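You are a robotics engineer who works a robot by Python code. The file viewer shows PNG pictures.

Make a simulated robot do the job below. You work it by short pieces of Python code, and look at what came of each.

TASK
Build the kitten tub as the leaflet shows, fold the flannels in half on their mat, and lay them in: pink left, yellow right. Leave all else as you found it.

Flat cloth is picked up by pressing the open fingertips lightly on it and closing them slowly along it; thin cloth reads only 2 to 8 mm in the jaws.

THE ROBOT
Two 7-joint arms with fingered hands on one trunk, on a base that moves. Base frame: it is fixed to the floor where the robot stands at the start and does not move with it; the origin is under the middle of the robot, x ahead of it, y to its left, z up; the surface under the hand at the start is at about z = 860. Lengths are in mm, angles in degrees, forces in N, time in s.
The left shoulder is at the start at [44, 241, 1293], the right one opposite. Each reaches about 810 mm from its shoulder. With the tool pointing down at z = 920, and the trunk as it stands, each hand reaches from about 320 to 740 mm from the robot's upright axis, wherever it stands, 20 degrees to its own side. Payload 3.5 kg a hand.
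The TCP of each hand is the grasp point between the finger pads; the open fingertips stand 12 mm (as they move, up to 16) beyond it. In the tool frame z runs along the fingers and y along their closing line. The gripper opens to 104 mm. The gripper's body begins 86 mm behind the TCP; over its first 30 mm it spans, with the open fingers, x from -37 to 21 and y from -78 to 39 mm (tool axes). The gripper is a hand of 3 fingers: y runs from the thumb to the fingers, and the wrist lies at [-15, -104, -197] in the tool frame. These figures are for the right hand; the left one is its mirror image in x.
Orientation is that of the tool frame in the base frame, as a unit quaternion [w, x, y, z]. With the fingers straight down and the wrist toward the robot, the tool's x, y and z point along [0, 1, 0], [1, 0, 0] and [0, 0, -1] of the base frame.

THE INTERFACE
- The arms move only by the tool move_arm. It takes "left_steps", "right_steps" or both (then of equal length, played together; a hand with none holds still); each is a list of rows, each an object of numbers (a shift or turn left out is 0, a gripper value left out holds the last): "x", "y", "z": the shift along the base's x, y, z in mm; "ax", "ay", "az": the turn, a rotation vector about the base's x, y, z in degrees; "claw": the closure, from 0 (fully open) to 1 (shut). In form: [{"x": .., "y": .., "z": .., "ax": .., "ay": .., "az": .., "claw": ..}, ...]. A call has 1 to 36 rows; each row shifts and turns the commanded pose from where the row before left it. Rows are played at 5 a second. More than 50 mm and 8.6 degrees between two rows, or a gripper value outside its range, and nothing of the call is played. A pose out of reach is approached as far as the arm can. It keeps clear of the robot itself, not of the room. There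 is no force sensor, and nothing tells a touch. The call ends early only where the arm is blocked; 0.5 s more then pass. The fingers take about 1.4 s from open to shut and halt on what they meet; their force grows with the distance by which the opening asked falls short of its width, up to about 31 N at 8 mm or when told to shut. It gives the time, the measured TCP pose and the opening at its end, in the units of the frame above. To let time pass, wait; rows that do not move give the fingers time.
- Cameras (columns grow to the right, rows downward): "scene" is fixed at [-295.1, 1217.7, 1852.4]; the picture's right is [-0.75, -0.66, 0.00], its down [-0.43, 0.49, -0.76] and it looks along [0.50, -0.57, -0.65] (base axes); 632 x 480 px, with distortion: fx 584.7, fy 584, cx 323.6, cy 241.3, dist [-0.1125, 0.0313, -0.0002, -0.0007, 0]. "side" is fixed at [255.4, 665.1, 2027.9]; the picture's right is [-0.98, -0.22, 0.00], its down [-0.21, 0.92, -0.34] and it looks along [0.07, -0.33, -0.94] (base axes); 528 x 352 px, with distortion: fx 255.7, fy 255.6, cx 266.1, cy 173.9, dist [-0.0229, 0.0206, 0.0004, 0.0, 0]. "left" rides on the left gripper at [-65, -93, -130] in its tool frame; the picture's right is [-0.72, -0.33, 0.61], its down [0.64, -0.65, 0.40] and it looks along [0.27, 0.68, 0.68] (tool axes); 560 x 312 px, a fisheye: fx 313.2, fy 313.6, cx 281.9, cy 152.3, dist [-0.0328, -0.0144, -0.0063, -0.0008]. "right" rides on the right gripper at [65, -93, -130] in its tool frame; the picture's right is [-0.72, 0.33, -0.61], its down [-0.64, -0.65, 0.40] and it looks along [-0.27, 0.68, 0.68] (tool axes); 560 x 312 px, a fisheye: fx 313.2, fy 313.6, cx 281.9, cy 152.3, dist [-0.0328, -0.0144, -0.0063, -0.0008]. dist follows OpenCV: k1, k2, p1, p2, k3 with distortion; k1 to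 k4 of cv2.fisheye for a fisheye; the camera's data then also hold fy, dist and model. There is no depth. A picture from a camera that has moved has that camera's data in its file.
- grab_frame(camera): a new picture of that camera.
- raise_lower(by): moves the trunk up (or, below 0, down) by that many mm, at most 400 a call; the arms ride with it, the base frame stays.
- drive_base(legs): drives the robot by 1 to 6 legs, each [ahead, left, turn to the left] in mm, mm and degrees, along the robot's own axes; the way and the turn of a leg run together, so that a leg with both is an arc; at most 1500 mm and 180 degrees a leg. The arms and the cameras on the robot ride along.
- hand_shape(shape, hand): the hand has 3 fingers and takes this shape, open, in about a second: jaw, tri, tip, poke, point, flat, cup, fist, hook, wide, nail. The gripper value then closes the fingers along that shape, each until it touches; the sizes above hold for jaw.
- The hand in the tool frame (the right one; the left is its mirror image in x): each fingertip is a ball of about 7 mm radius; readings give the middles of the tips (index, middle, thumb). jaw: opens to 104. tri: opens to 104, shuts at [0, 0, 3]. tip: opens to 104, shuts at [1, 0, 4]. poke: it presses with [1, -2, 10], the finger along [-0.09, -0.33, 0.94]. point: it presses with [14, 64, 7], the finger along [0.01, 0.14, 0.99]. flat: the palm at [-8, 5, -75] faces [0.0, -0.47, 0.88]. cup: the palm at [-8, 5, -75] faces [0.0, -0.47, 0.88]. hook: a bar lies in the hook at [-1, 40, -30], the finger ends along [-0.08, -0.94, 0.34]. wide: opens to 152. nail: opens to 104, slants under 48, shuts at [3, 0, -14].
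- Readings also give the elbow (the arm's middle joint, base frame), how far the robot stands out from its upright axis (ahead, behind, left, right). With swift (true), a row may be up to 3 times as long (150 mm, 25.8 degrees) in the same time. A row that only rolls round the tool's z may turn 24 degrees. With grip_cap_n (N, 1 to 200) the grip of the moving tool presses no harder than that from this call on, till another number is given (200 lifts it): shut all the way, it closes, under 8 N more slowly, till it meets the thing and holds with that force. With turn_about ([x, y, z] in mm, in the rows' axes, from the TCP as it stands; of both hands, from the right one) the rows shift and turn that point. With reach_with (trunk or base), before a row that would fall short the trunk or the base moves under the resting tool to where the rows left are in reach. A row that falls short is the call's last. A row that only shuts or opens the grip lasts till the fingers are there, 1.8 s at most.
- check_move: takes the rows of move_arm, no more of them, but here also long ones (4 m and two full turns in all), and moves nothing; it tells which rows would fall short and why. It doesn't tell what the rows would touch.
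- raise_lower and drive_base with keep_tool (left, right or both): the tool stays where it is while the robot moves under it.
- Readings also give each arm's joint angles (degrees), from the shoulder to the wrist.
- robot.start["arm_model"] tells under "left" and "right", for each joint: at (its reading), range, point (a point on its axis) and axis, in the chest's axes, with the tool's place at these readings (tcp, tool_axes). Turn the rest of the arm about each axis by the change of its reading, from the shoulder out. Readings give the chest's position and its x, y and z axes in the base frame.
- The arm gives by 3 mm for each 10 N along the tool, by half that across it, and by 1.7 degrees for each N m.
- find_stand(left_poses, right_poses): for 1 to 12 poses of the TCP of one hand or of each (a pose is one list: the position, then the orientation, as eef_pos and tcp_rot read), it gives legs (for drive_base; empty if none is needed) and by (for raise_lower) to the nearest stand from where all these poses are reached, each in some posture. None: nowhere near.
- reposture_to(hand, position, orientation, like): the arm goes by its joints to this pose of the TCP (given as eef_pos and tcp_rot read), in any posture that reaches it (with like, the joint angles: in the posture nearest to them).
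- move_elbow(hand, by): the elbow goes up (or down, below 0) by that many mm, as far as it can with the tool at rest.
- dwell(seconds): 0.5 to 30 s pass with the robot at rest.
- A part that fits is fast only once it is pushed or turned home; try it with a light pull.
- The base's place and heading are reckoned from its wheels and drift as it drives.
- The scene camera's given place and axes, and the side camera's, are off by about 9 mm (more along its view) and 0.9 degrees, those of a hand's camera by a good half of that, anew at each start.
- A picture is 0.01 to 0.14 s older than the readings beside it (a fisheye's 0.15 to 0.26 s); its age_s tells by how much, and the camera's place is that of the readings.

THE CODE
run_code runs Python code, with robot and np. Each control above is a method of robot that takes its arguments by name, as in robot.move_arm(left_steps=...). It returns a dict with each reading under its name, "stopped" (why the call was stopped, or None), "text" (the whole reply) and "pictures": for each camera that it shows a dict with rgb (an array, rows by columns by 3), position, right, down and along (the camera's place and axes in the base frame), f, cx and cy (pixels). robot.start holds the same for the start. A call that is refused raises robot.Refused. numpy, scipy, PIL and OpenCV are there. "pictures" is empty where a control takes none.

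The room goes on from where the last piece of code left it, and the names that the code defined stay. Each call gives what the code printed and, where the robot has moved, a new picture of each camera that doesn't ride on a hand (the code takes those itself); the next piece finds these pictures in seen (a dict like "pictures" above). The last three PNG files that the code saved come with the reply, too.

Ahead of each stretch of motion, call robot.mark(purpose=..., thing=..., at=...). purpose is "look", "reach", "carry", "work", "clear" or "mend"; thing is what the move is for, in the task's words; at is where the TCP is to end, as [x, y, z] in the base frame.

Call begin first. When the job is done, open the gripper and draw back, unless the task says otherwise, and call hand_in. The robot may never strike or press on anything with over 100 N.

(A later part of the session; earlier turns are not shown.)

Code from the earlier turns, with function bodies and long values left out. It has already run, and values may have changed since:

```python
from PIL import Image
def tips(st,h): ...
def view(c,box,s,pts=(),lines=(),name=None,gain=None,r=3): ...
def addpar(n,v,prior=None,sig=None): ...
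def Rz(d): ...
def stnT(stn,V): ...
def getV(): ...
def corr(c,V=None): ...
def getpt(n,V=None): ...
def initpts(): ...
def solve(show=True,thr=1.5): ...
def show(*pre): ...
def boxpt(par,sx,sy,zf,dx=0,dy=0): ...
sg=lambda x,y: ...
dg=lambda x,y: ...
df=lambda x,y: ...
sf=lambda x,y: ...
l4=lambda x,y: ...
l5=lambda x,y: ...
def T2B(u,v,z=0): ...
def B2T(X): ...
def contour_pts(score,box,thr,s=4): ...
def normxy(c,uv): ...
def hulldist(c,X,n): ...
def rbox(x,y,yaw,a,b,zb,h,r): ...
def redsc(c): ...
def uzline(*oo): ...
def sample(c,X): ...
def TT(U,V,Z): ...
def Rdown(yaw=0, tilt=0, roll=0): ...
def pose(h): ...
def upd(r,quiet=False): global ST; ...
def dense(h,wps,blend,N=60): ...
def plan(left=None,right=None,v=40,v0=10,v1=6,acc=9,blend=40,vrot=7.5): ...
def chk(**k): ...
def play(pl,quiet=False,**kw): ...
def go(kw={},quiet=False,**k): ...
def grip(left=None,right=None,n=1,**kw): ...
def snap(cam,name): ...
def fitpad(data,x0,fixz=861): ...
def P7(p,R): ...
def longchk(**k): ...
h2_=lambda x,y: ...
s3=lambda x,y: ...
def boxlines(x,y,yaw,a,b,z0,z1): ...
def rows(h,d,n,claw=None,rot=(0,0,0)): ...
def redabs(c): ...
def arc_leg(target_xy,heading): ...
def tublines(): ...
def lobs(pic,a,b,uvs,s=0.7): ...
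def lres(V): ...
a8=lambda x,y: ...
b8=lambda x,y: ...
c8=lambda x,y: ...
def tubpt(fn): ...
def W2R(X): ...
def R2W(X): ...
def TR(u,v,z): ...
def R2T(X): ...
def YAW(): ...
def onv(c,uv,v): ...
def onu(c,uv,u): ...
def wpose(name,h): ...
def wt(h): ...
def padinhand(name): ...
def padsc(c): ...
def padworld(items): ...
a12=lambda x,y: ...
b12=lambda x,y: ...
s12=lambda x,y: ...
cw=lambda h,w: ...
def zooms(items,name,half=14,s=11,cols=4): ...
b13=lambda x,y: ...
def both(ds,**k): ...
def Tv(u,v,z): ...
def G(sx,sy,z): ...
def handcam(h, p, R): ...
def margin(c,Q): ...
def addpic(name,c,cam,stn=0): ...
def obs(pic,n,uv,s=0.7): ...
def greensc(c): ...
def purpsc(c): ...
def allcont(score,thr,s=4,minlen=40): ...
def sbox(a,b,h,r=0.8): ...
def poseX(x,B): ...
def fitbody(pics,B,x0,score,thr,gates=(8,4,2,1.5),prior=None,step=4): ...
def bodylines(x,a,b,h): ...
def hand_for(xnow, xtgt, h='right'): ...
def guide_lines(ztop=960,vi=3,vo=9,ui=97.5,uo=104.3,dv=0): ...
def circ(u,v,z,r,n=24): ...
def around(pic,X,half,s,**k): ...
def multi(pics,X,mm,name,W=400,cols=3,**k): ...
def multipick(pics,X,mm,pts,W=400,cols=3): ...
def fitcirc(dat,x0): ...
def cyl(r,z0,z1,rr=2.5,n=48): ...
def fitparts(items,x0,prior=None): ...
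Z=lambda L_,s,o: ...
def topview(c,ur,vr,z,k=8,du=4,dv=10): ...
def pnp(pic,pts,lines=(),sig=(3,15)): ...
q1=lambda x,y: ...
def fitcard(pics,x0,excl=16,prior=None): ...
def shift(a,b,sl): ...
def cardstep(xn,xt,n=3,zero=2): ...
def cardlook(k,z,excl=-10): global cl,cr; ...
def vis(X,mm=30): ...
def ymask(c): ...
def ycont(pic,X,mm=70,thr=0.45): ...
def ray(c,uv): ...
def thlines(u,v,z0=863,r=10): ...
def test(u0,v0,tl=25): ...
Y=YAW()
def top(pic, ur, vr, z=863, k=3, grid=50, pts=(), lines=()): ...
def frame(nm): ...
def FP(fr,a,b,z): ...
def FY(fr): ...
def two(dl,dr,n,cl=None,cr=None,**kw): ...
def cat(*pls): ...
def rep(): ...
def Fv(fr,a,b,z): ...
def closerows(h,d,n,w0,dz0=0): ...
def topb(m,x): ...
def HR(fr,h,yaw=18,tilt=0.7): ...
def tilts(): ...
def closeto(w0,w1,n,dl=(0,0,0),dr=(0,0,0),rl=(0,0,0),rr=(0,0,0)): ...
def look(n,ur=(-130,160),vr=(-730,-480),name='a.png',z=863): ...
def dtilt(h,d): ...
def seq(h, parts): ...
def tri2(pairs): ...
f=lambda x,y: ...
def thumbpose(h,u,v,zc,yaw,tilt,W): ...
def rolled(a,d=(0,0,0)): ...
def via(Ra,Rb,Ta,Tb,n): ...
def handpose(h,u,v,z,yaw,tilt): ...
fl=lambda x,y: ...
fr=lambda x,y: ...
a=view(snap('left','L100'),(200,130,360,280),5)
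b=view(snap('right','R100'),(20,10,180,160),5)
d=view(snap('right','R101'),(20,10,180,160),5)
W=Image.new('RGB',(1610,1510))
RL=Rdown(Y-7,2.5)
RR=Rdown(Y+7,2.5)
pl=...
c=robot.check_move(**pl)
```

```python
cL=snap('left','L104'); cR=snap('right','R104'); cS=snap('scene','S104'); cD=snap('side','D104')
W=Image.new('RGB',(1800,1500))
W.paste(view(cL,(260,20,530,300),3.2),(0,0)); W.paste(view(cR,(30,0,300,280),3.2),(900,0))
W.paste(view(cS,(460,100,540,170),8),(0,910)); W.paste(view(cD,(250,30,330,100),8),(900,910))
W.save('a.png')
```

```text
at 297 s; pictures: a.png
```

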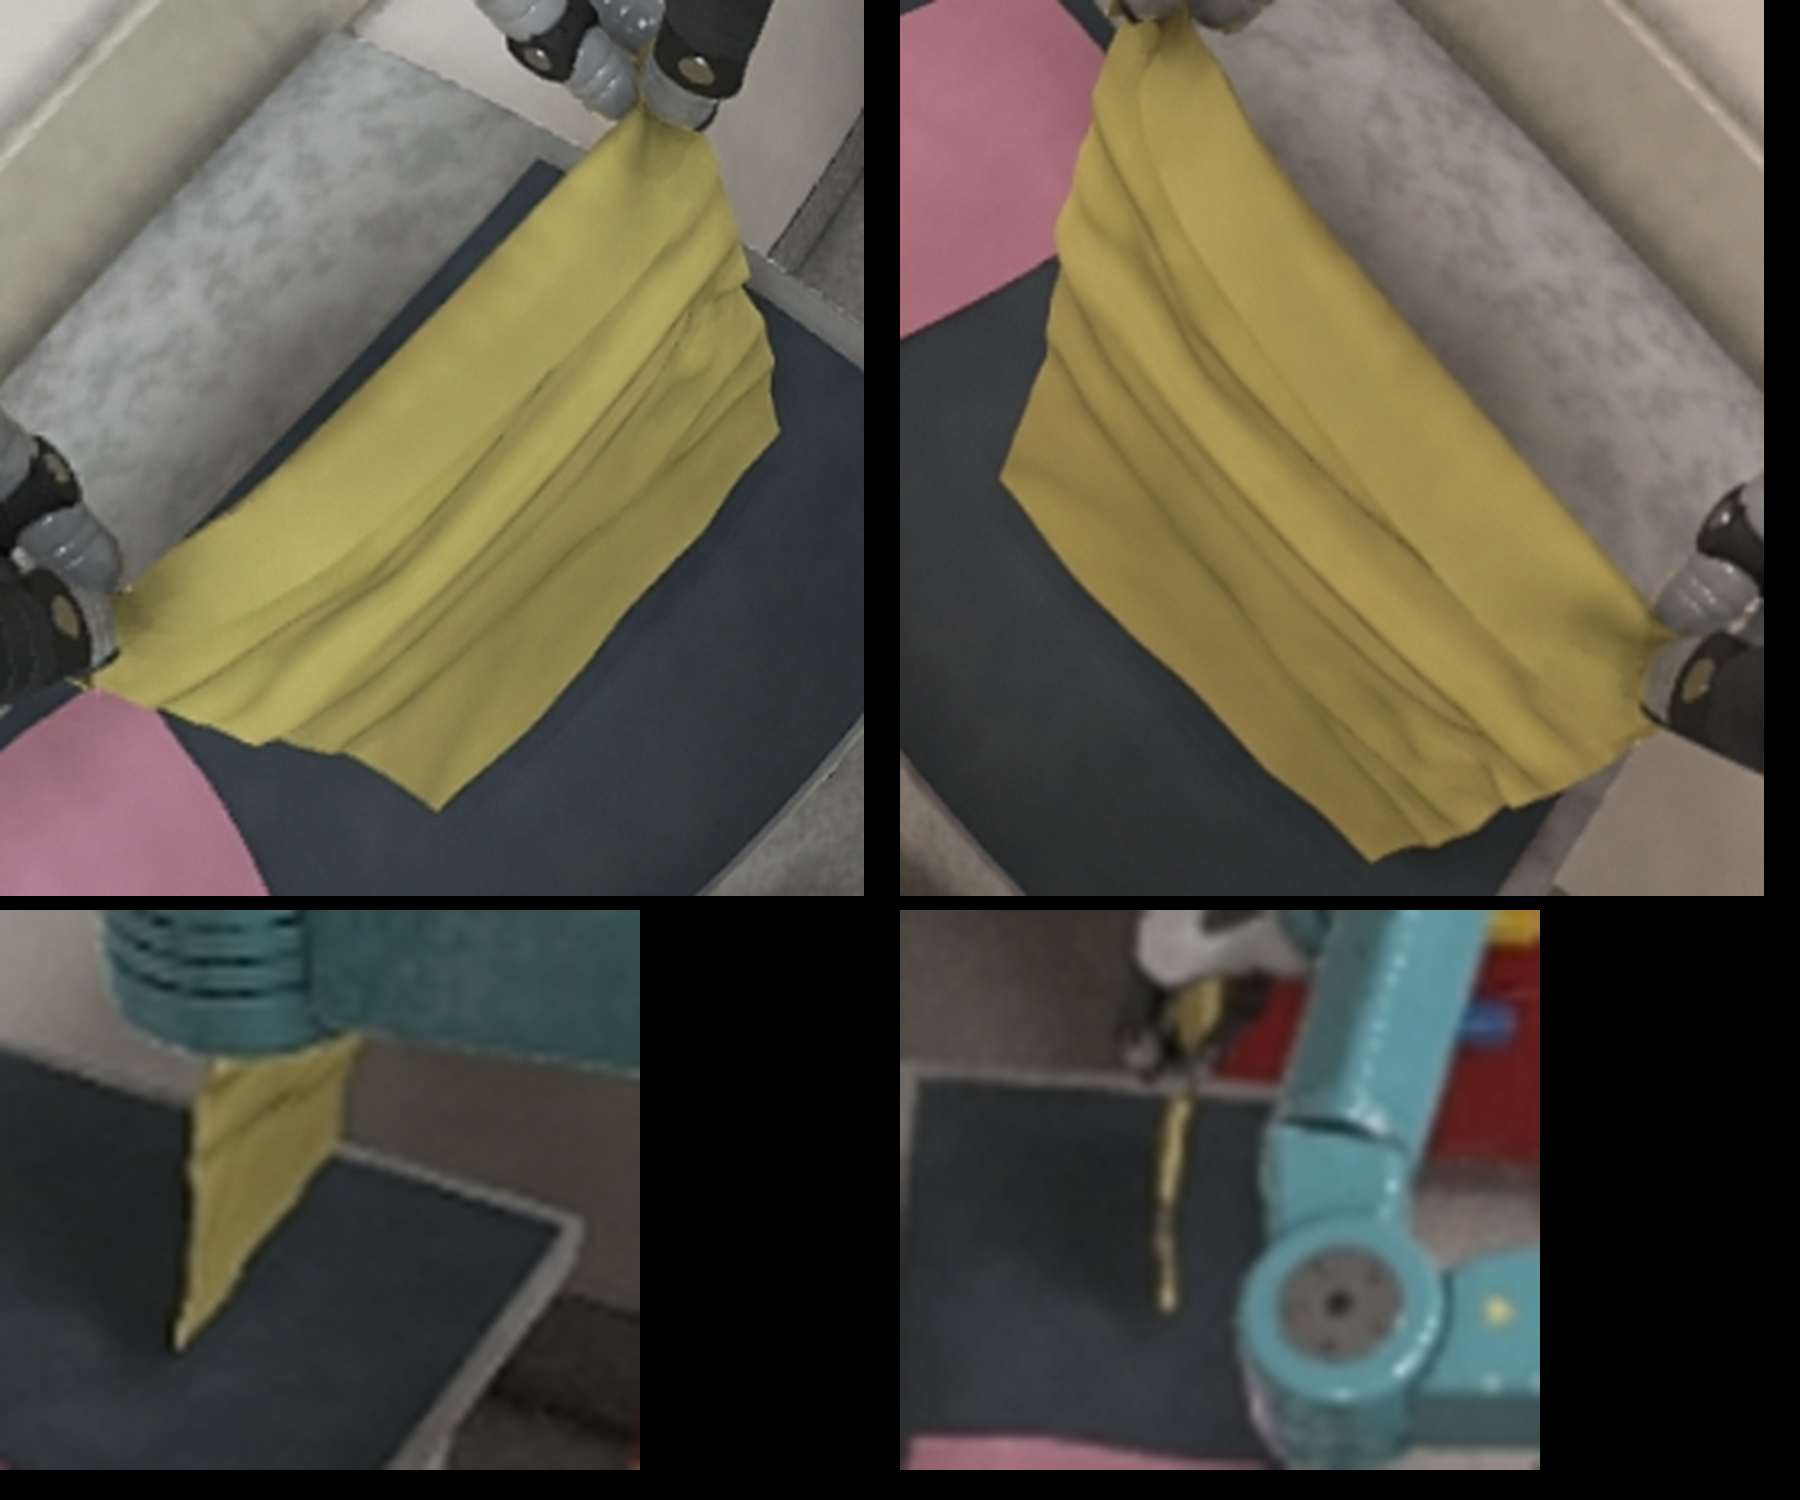

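```python
fl=lambda x,y:(260+x/3.2-0.5,20+y/3.2-0.5); fr=lambda x,y:(30+(x-900)/3.2-0.5,0+y/3.2-0.5)
fs=lambda x,y:(460+x/8-0.5,100+(y-910)/8-0.5); fd=lambda x,y:(250+(x-900)/8-0.5,30+(y-910)/8-0.5)
print('BL',tri2([('L104',fl(438,811)),('R104',fr(1000,478)),('S104',fs(177,1352)),('D104',fd(1168,1314))]))
print('BL LS',tri2([('L104',fl(438,811)),('S104',fs(177,1352))]),'RS',tri2([('R104',fr(1000,478)),('S104',fs(177,1352))]))
print('BR',tri2([('L104',fl(780,432)),('R104',fr(1372,862)),('S104',fs(343,1148))]))
print('BR LS',tri2([('L104',fl(780,432)),('S104',fs(343,1148))]),'RS',tri2([('R104',fr(1372,862)),('S104',fs(343,1148))]))
```

```text
BL (array([ -50.3, -521.4,  891.4]), 3.8)
BL LS (array([ -49.8, -519.2,  887. ]), 0.9) RS (array([ -49.5, -519. ,  887.2]), 0.5)
BR (array([ -49.9, -697.6,  894.4]), 0.4)
BR LS (array([ -50.2, -697.7,  894.3]), 0.2) RS (array([ -49.7, -697.7,  894.4]), 0.3)
at 297 s; pictures: none, as the robot has not moved
```

```python
robot.mark(purpose='work',thing='yellow flannel',at=[float(x) for x in TR(88,-532,965)])
pl=plan(left=[(TR(-50,-532,1092),RL,1),(TR(-20,-532,1067),RL,1),(TR(88,-532,965),RL,1)],right=[(TR(-50,-679,1064.5),RR,1),(TR(-20,-679,1039.5),RR,1),(TR(88,-679,937.5),RR,1)],v=15,v0=6,v1=5,acc=4,blend=10)
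print(len(pl['left_steps']))
c=robot.check_move(**pl); print(c['text'][:100])
r=play(pl)
rep()
look(105,vr=(-730,-480))
```

```text
16
every row is in reach
left fingertips at the last pose, as now bent (base frame): [[519.0, -240.0, 9
left [ 512.4 -235.4  963.6] yaw 2.3 z [0.045, -0.002, -0.999] w 2.0 q [74.1, 1.1, -88.3, 70.7, 33.4, -69.3, 72.4]
right [ 534.7 -380.6  937.9] yaw 15.9 z [0.041, 0.011, -0.999] w 7.1 q [35.8, 28.1, -33.2, 94.4, 23.7, -70.6, 25.9]
t 300.1 base [-53.5, -255.6, 8.9] chest [-25.8, -255.8, 1294.3]
left [  89.6 -533.3  963.6] w 2.0 tips z [960.6 960.8 962.5] [[-6.1, 8.4, 3.4], [10.4, 5.6, 3.0], [1.0, -3.7, 0.9]]
right [  88.6 -680.2  937.9] w 7.1 tips z [934.6 937.1 935.8] [[5.7, 8.5, 3.7], [-10.9, 9.1, 1.2], [1.3, -4.1, 1.9]]
at 302 s; pictures: scene, side, a.png
```

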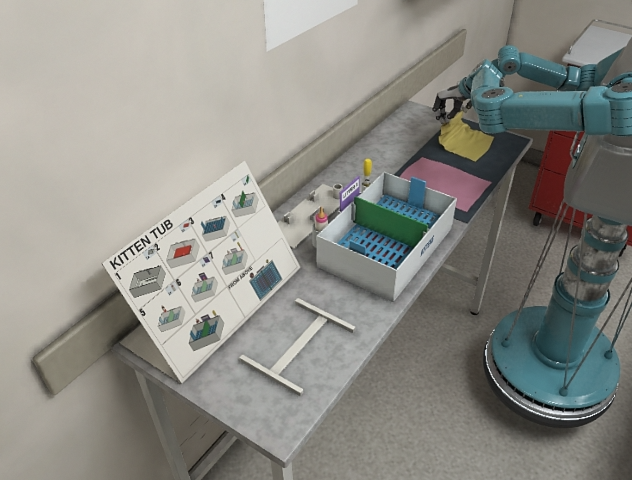

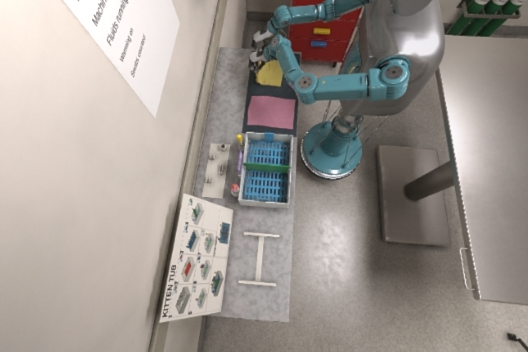

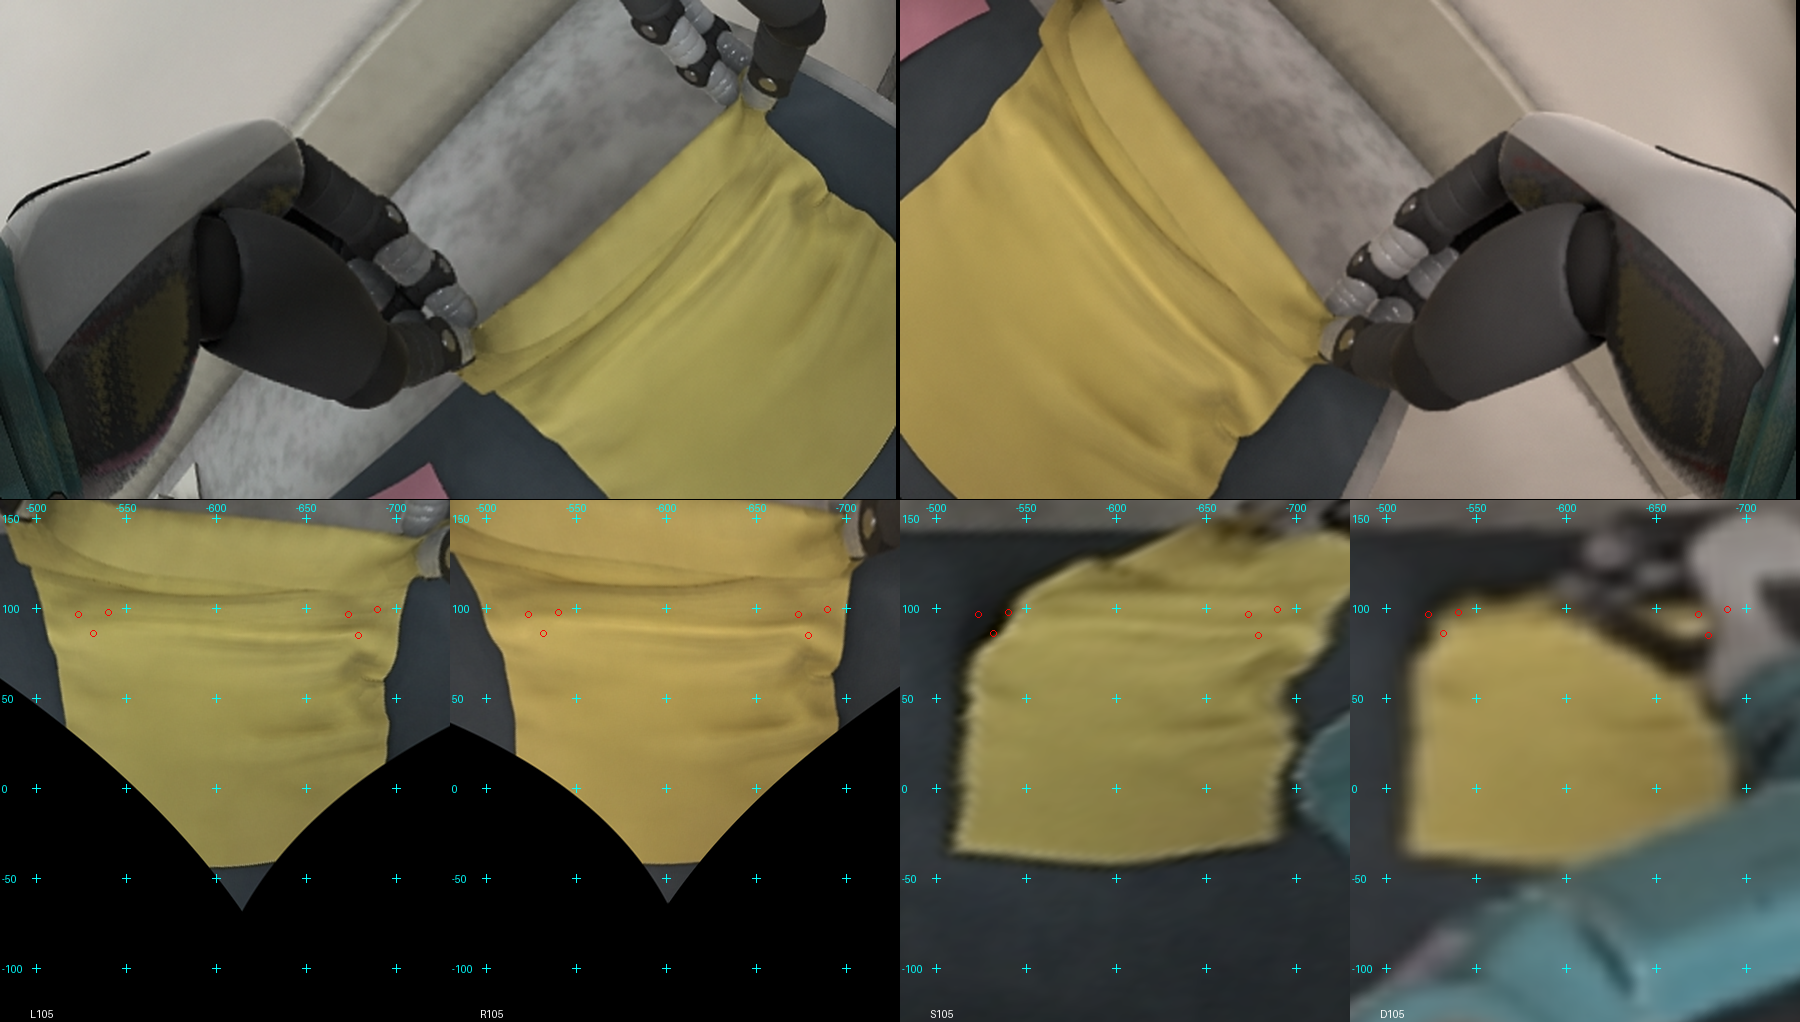

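```python
robot.mark(purpose='work',thing='yellow flannel',at=[float(x) for x in TR(-5,-530,898)])
pl=plan(left=[(TR(66,-532,959.5),RL,1),(TR(28,-530.5,933),RL,1),(TR(-5,-529,899),RL,1)],right=[(TR(68,-679,934),RR,1),(TR(42,-677.5,920),RR,1),(TR(22,-676,903),RR,1)],v=12,v0=6,v1=4,acc=4,blend=15)
print(len(pl['left_steps']))
r=play(pl)
rep()
look(106,vr=(-730,-480))
```

```text
11
left [ 415.7 -244.1  897.9] yaw 2.3 z [0.045, -0.002, -0.999] w 2.0 q [65.5, 5.9, -96.1, 88.3, 21.6, -76.5, 87.9]
right [ 466.  -385.7  902. ] yaw 15.9 z [0.041, 0.011, -0.999] w 7.0 q [22.8, 32.2, -33.1, 106.8, 17.8, -69.2, 32.0]
t 304.8 base [-53.5, -255.6, 8.9] chest [-25.8, -257.0, 1295.2]
left [  -7.3 -526.6  897.9] w 2.0 tips z [894.9 895.1 896.8] [[-6.1, 8.4, 3.4], [10.4, 5.6, 3.0], [1.0, -3.7, 0.9]]
right [  20.  -674.4  902. ] w 7.0 tips z [898.7 901.2 899.9] [[5.7, 8.5, 3.7], [-10.9, 9.1, 1.2], [1.3, -4.1, 1.9]]
at 306 s; pictures: scene, side, a.png
```

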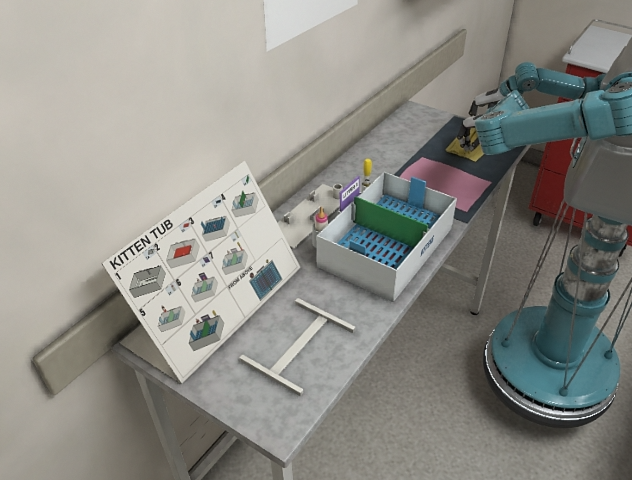

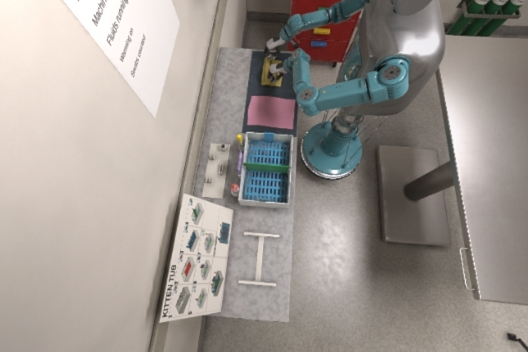

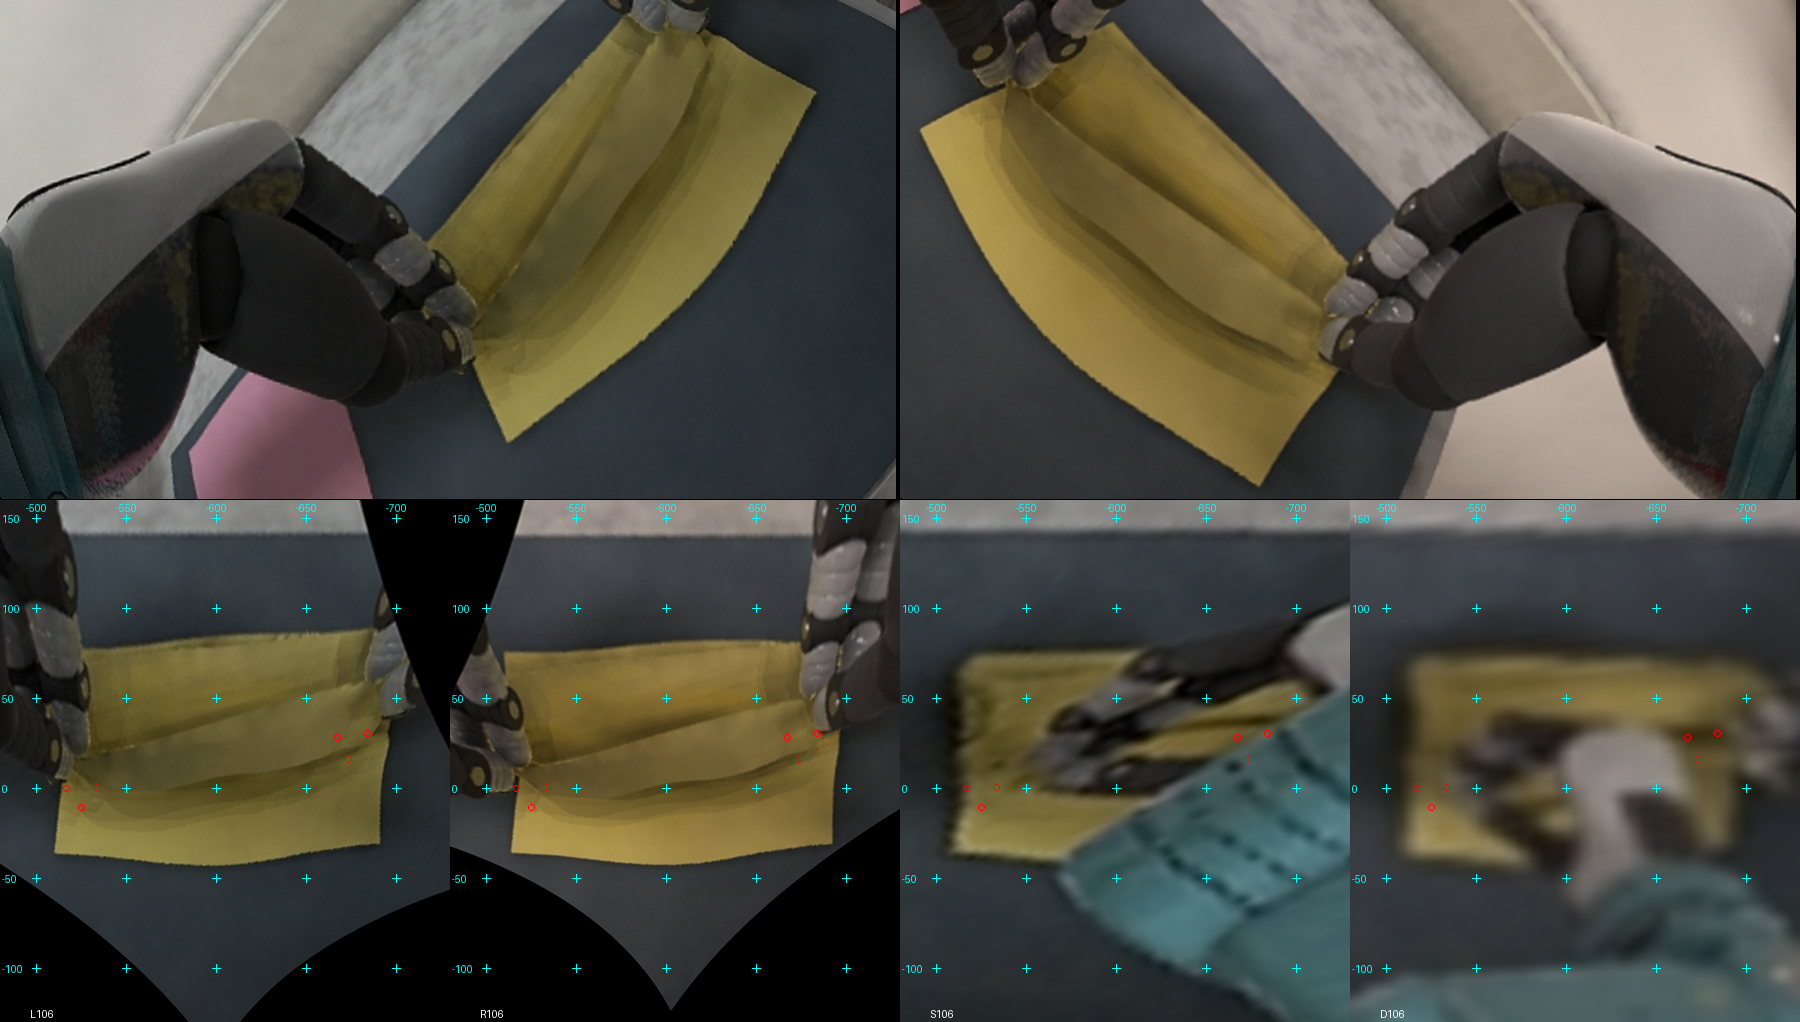

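```python
cL=snap('left','L107'); cR=snap('right','R107')
W=Image.new('RGB',(1830,1020))
W.paste(view(cL,(260,0,520,290),3.5),(0,0)); W.paste(view(cR,(20,20,280,310),3.5),(920,0))
W.save('a.png')
```

```text
at 309 s; pictures: a.png
```

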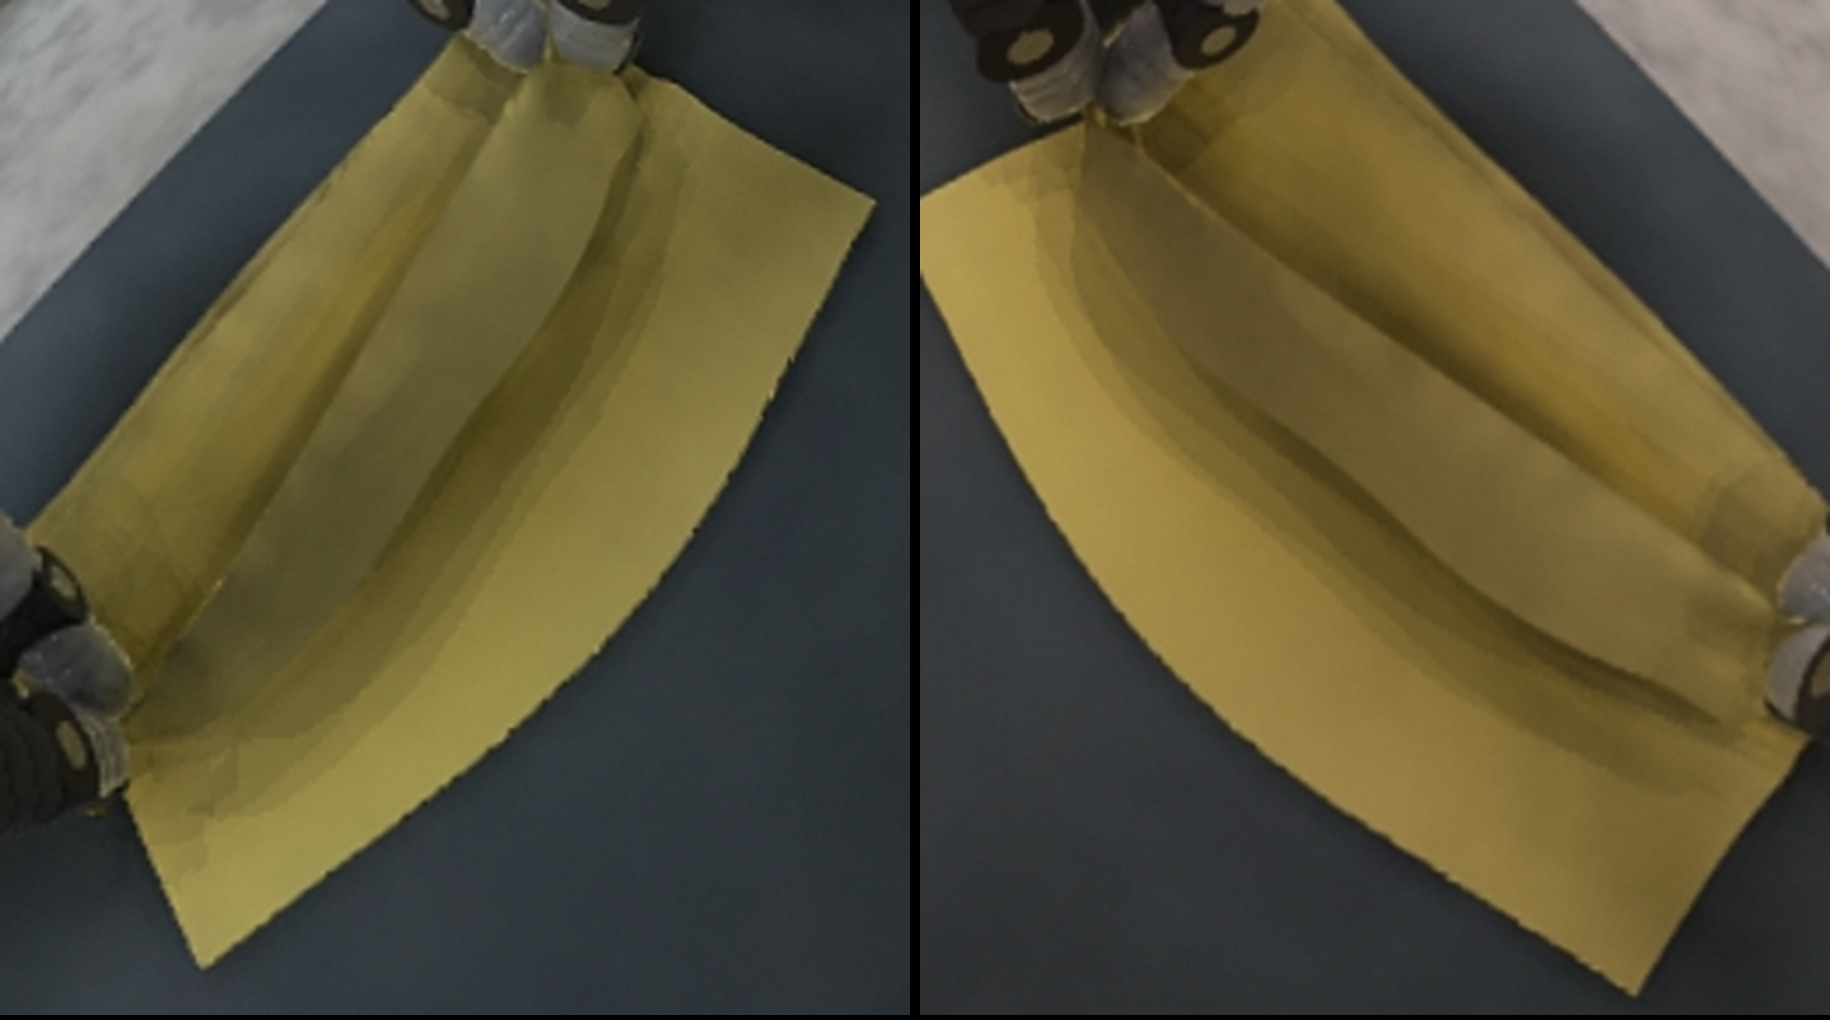

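```python
robot.mark(purpose='work',thing='yellow flannel',at=[float(x) for x in TR(-14,-527,882)])
pl=plan(left=[(TR(-23,-527,899),RL,1),(TR(-16,-527,889),RL,1),(TR(-14,-527,883),RL,1)],right=[(TR(4,-675,905),RR,1),(TR(14,-675,893),RR,1),(TR(16,-675,884),RR,1)],v=7,v0=5,v1=3,acc=4,blend=2)
print(len(pl['left_steps']))
r=play(pl)
rep()
look(108,vr=(-730,-480))
W=Image.new('RGB',(1830,1020))
W.paste(view(snap('left','L108'),(260,0,520,290),3.5),(0,0)); W.paste(view(snap('right','R108'),(20,20,280,310),3.5),(920,0))
W.save('b.png')
```

```text
7
left [ 410.6 -244.8  881.9] yaw 1.8 z [0.038, 0.008, -0.999] w 2.0 q [63.7, 5.4, -96.8, 87.0, 20.1, -75.7, 88.0]
right [ 462.9 -386.8  884.3] yaw 16.5 z [0.044, 0.015, -0.999] w 7.0 q [21.1, 32.1, -33.4, 105.2, 16.9, -66.0, 31.6]
t 311.3 base [-53.6, -255.6, 8.9] chest [-25.9, -257.0, 1295.2]
left [ -12.4 -526.5  881.9] w 2.0 tips z [878.8 879.2 880.9] [[-6.1, 8.4, 3.4], [10.4, 5.6, 3.0], [1.0, -3.7, 0.9]]
right [  16.8 -675.   884.3] w 7.0 tips z [881.  883.5 882.2] [[5.7, 8.5, 3.7], [-10.9, 9.1, 1.2], [1.3, -4.1, 1.9]]
at 312 s; pictures: scene, side, a.png, b.png
```

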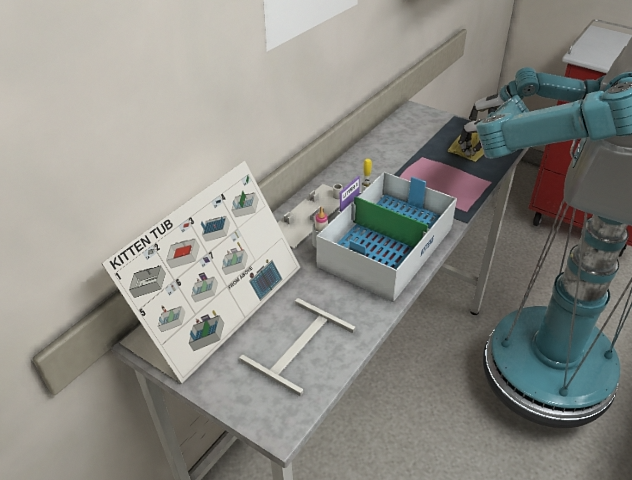

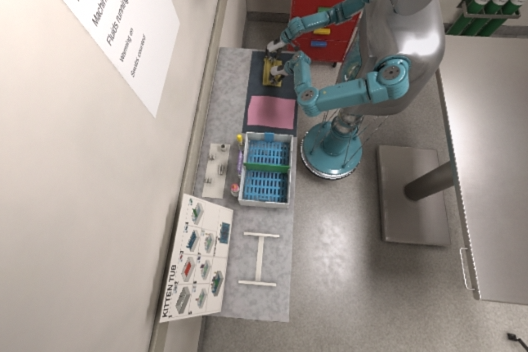

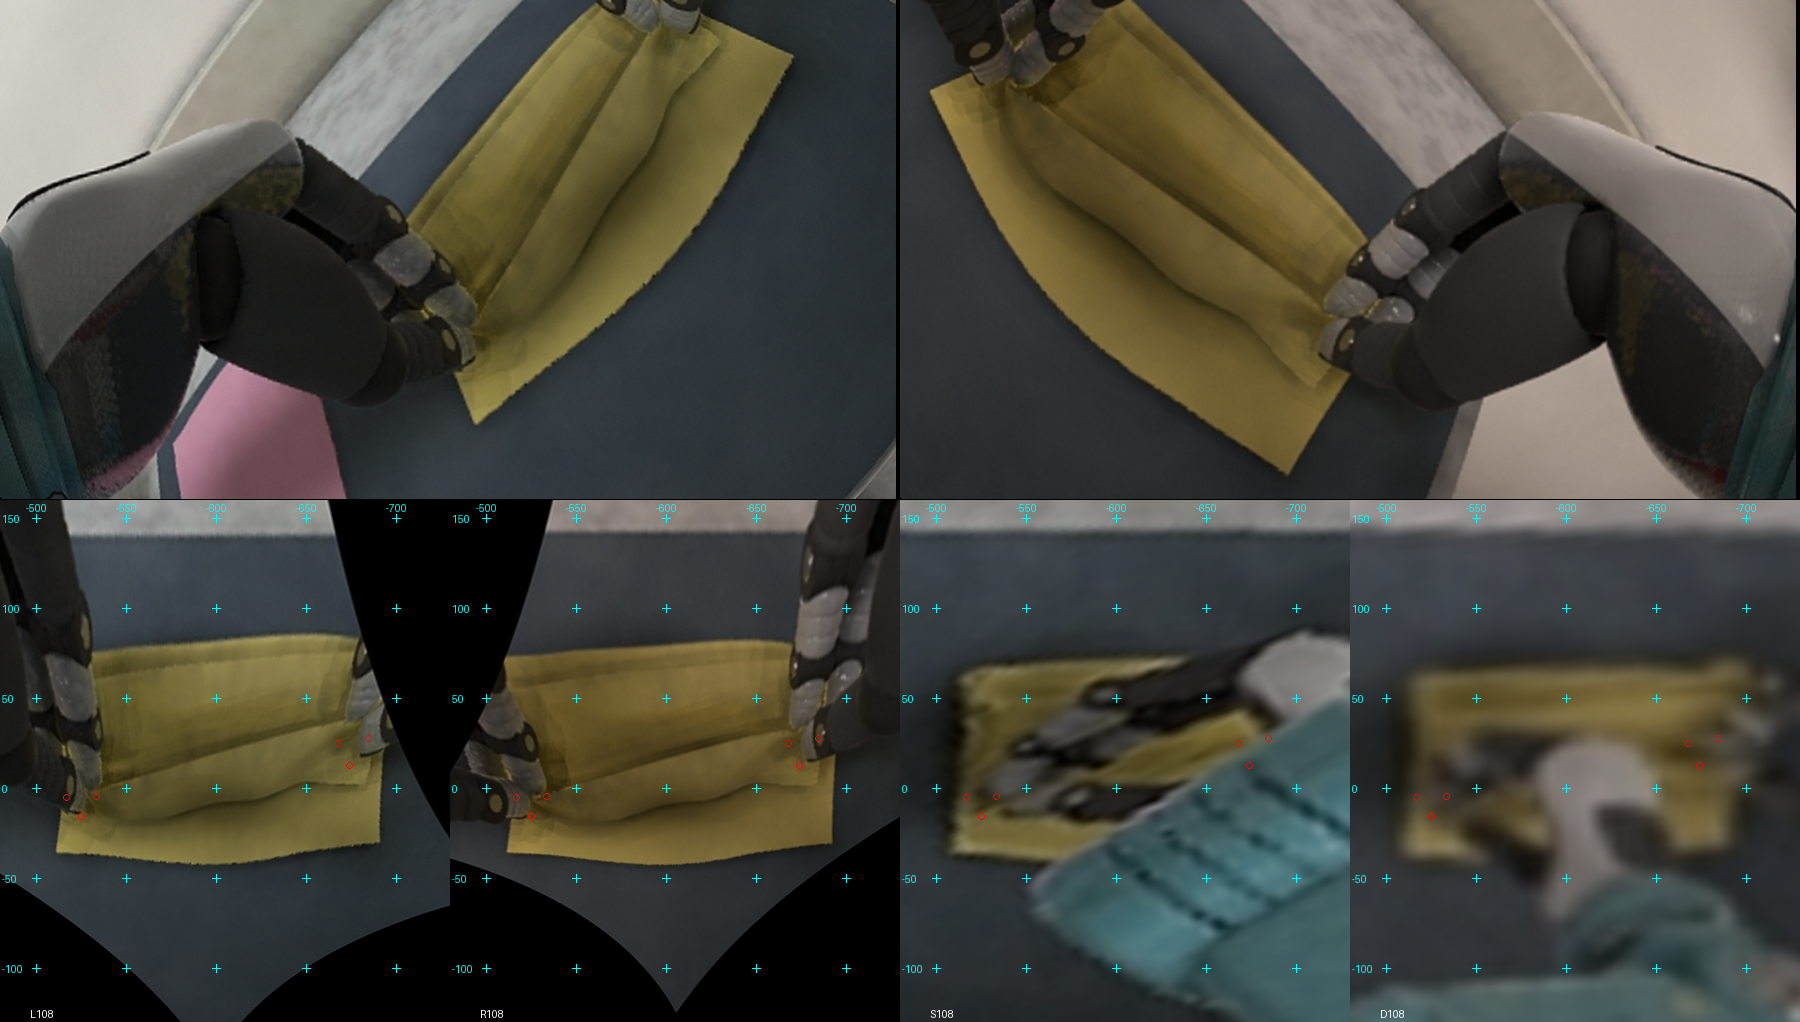

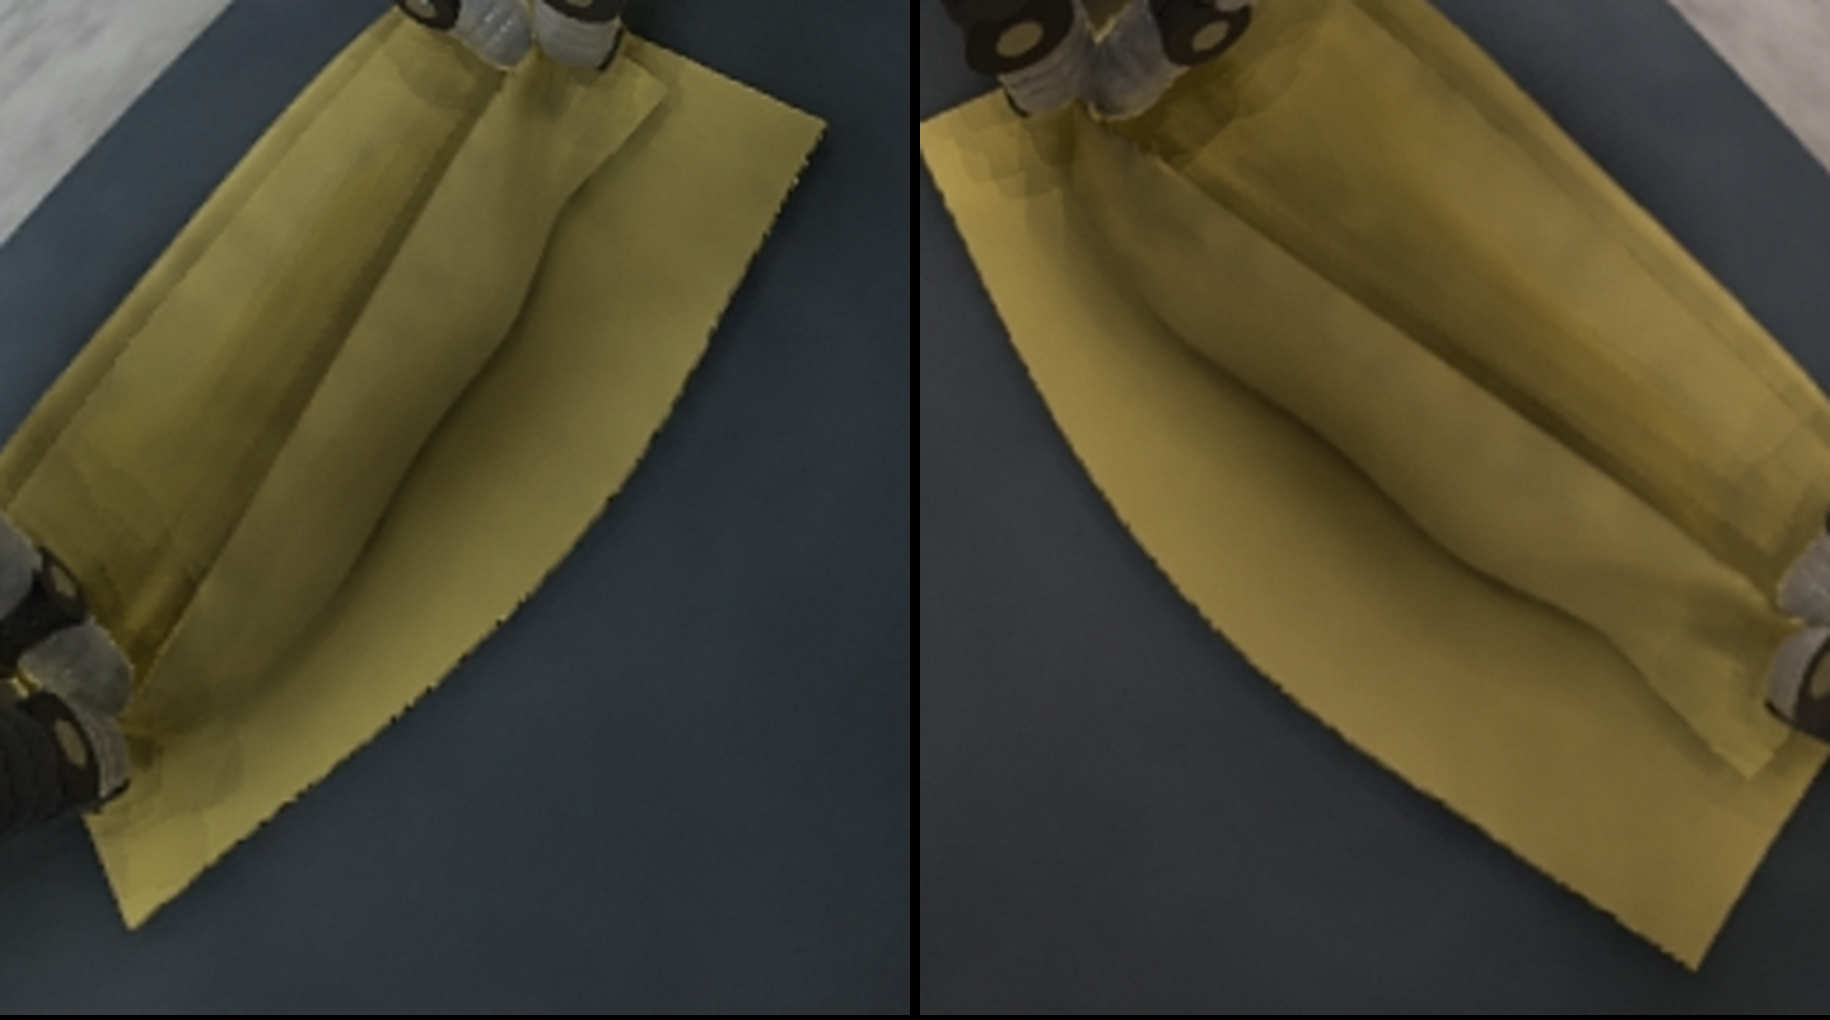

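```python
robot.mark(purpose='work',thing='yellow flannel',at=[float(x) for x in TR(-24,-527,879)])
pl=dict(left_steps=seq('left',[(2,Tv(0,0,-3.7),0,0),(5,Tv(-10,0,0),24,0)]),right_steps=seq('right',[(2,Tv(0,-2,-6),0,0),(5,Tv(-13,-1,0),28,0)]))
r=play(pl)
rep()
look(109,vr=(-730,-480))
W=Image.new('RGB',(1830,1020))
W.paste(view(snap('left','L109'),(260,0,520,290),3.5),(0,0)); W.paste(view(snap('right','R109'),(20,20,280,310),3.5),(920,0))
W.save('b.png')
```

```text
left [ 399.8 -247.7  878.6] yaw 1.8 z [0.038, 0.008, -0.999] w 22.8 q [63.6, 5.5, -98.2, 88.6, 19.6, -76.5, 89.8]
right [ 452.  -392.9  878.5] yaw 16.4 z [0.041, 0.014, -0.999] w 26.5 q [18.6, 33.2, -33.0, 107.1, 16.1, -65.3, 32.4]
t 314.4 base [-53.5, -255.6, 8.9] chest [-25.8, -257.0, 1295.1]
left [ -23.5 -527.6  878.6] w 22.8 tips z [875.2 875.8 874.9] [[-6.7, 19.2, 4.1], [11.1, 19.3, 3.6], [0.0, -19.4, 3.0]]
right [   5.  -679.3  878.5] w 26.5 tips z [875.6 875.8 875.2] [[5.7, 20.8, 3.8], [-11.1, 21.0, 3.6], [-0.6, -22.1, 2.3]]
at 314 s; pictures: scene, side, a.png, b.png
```

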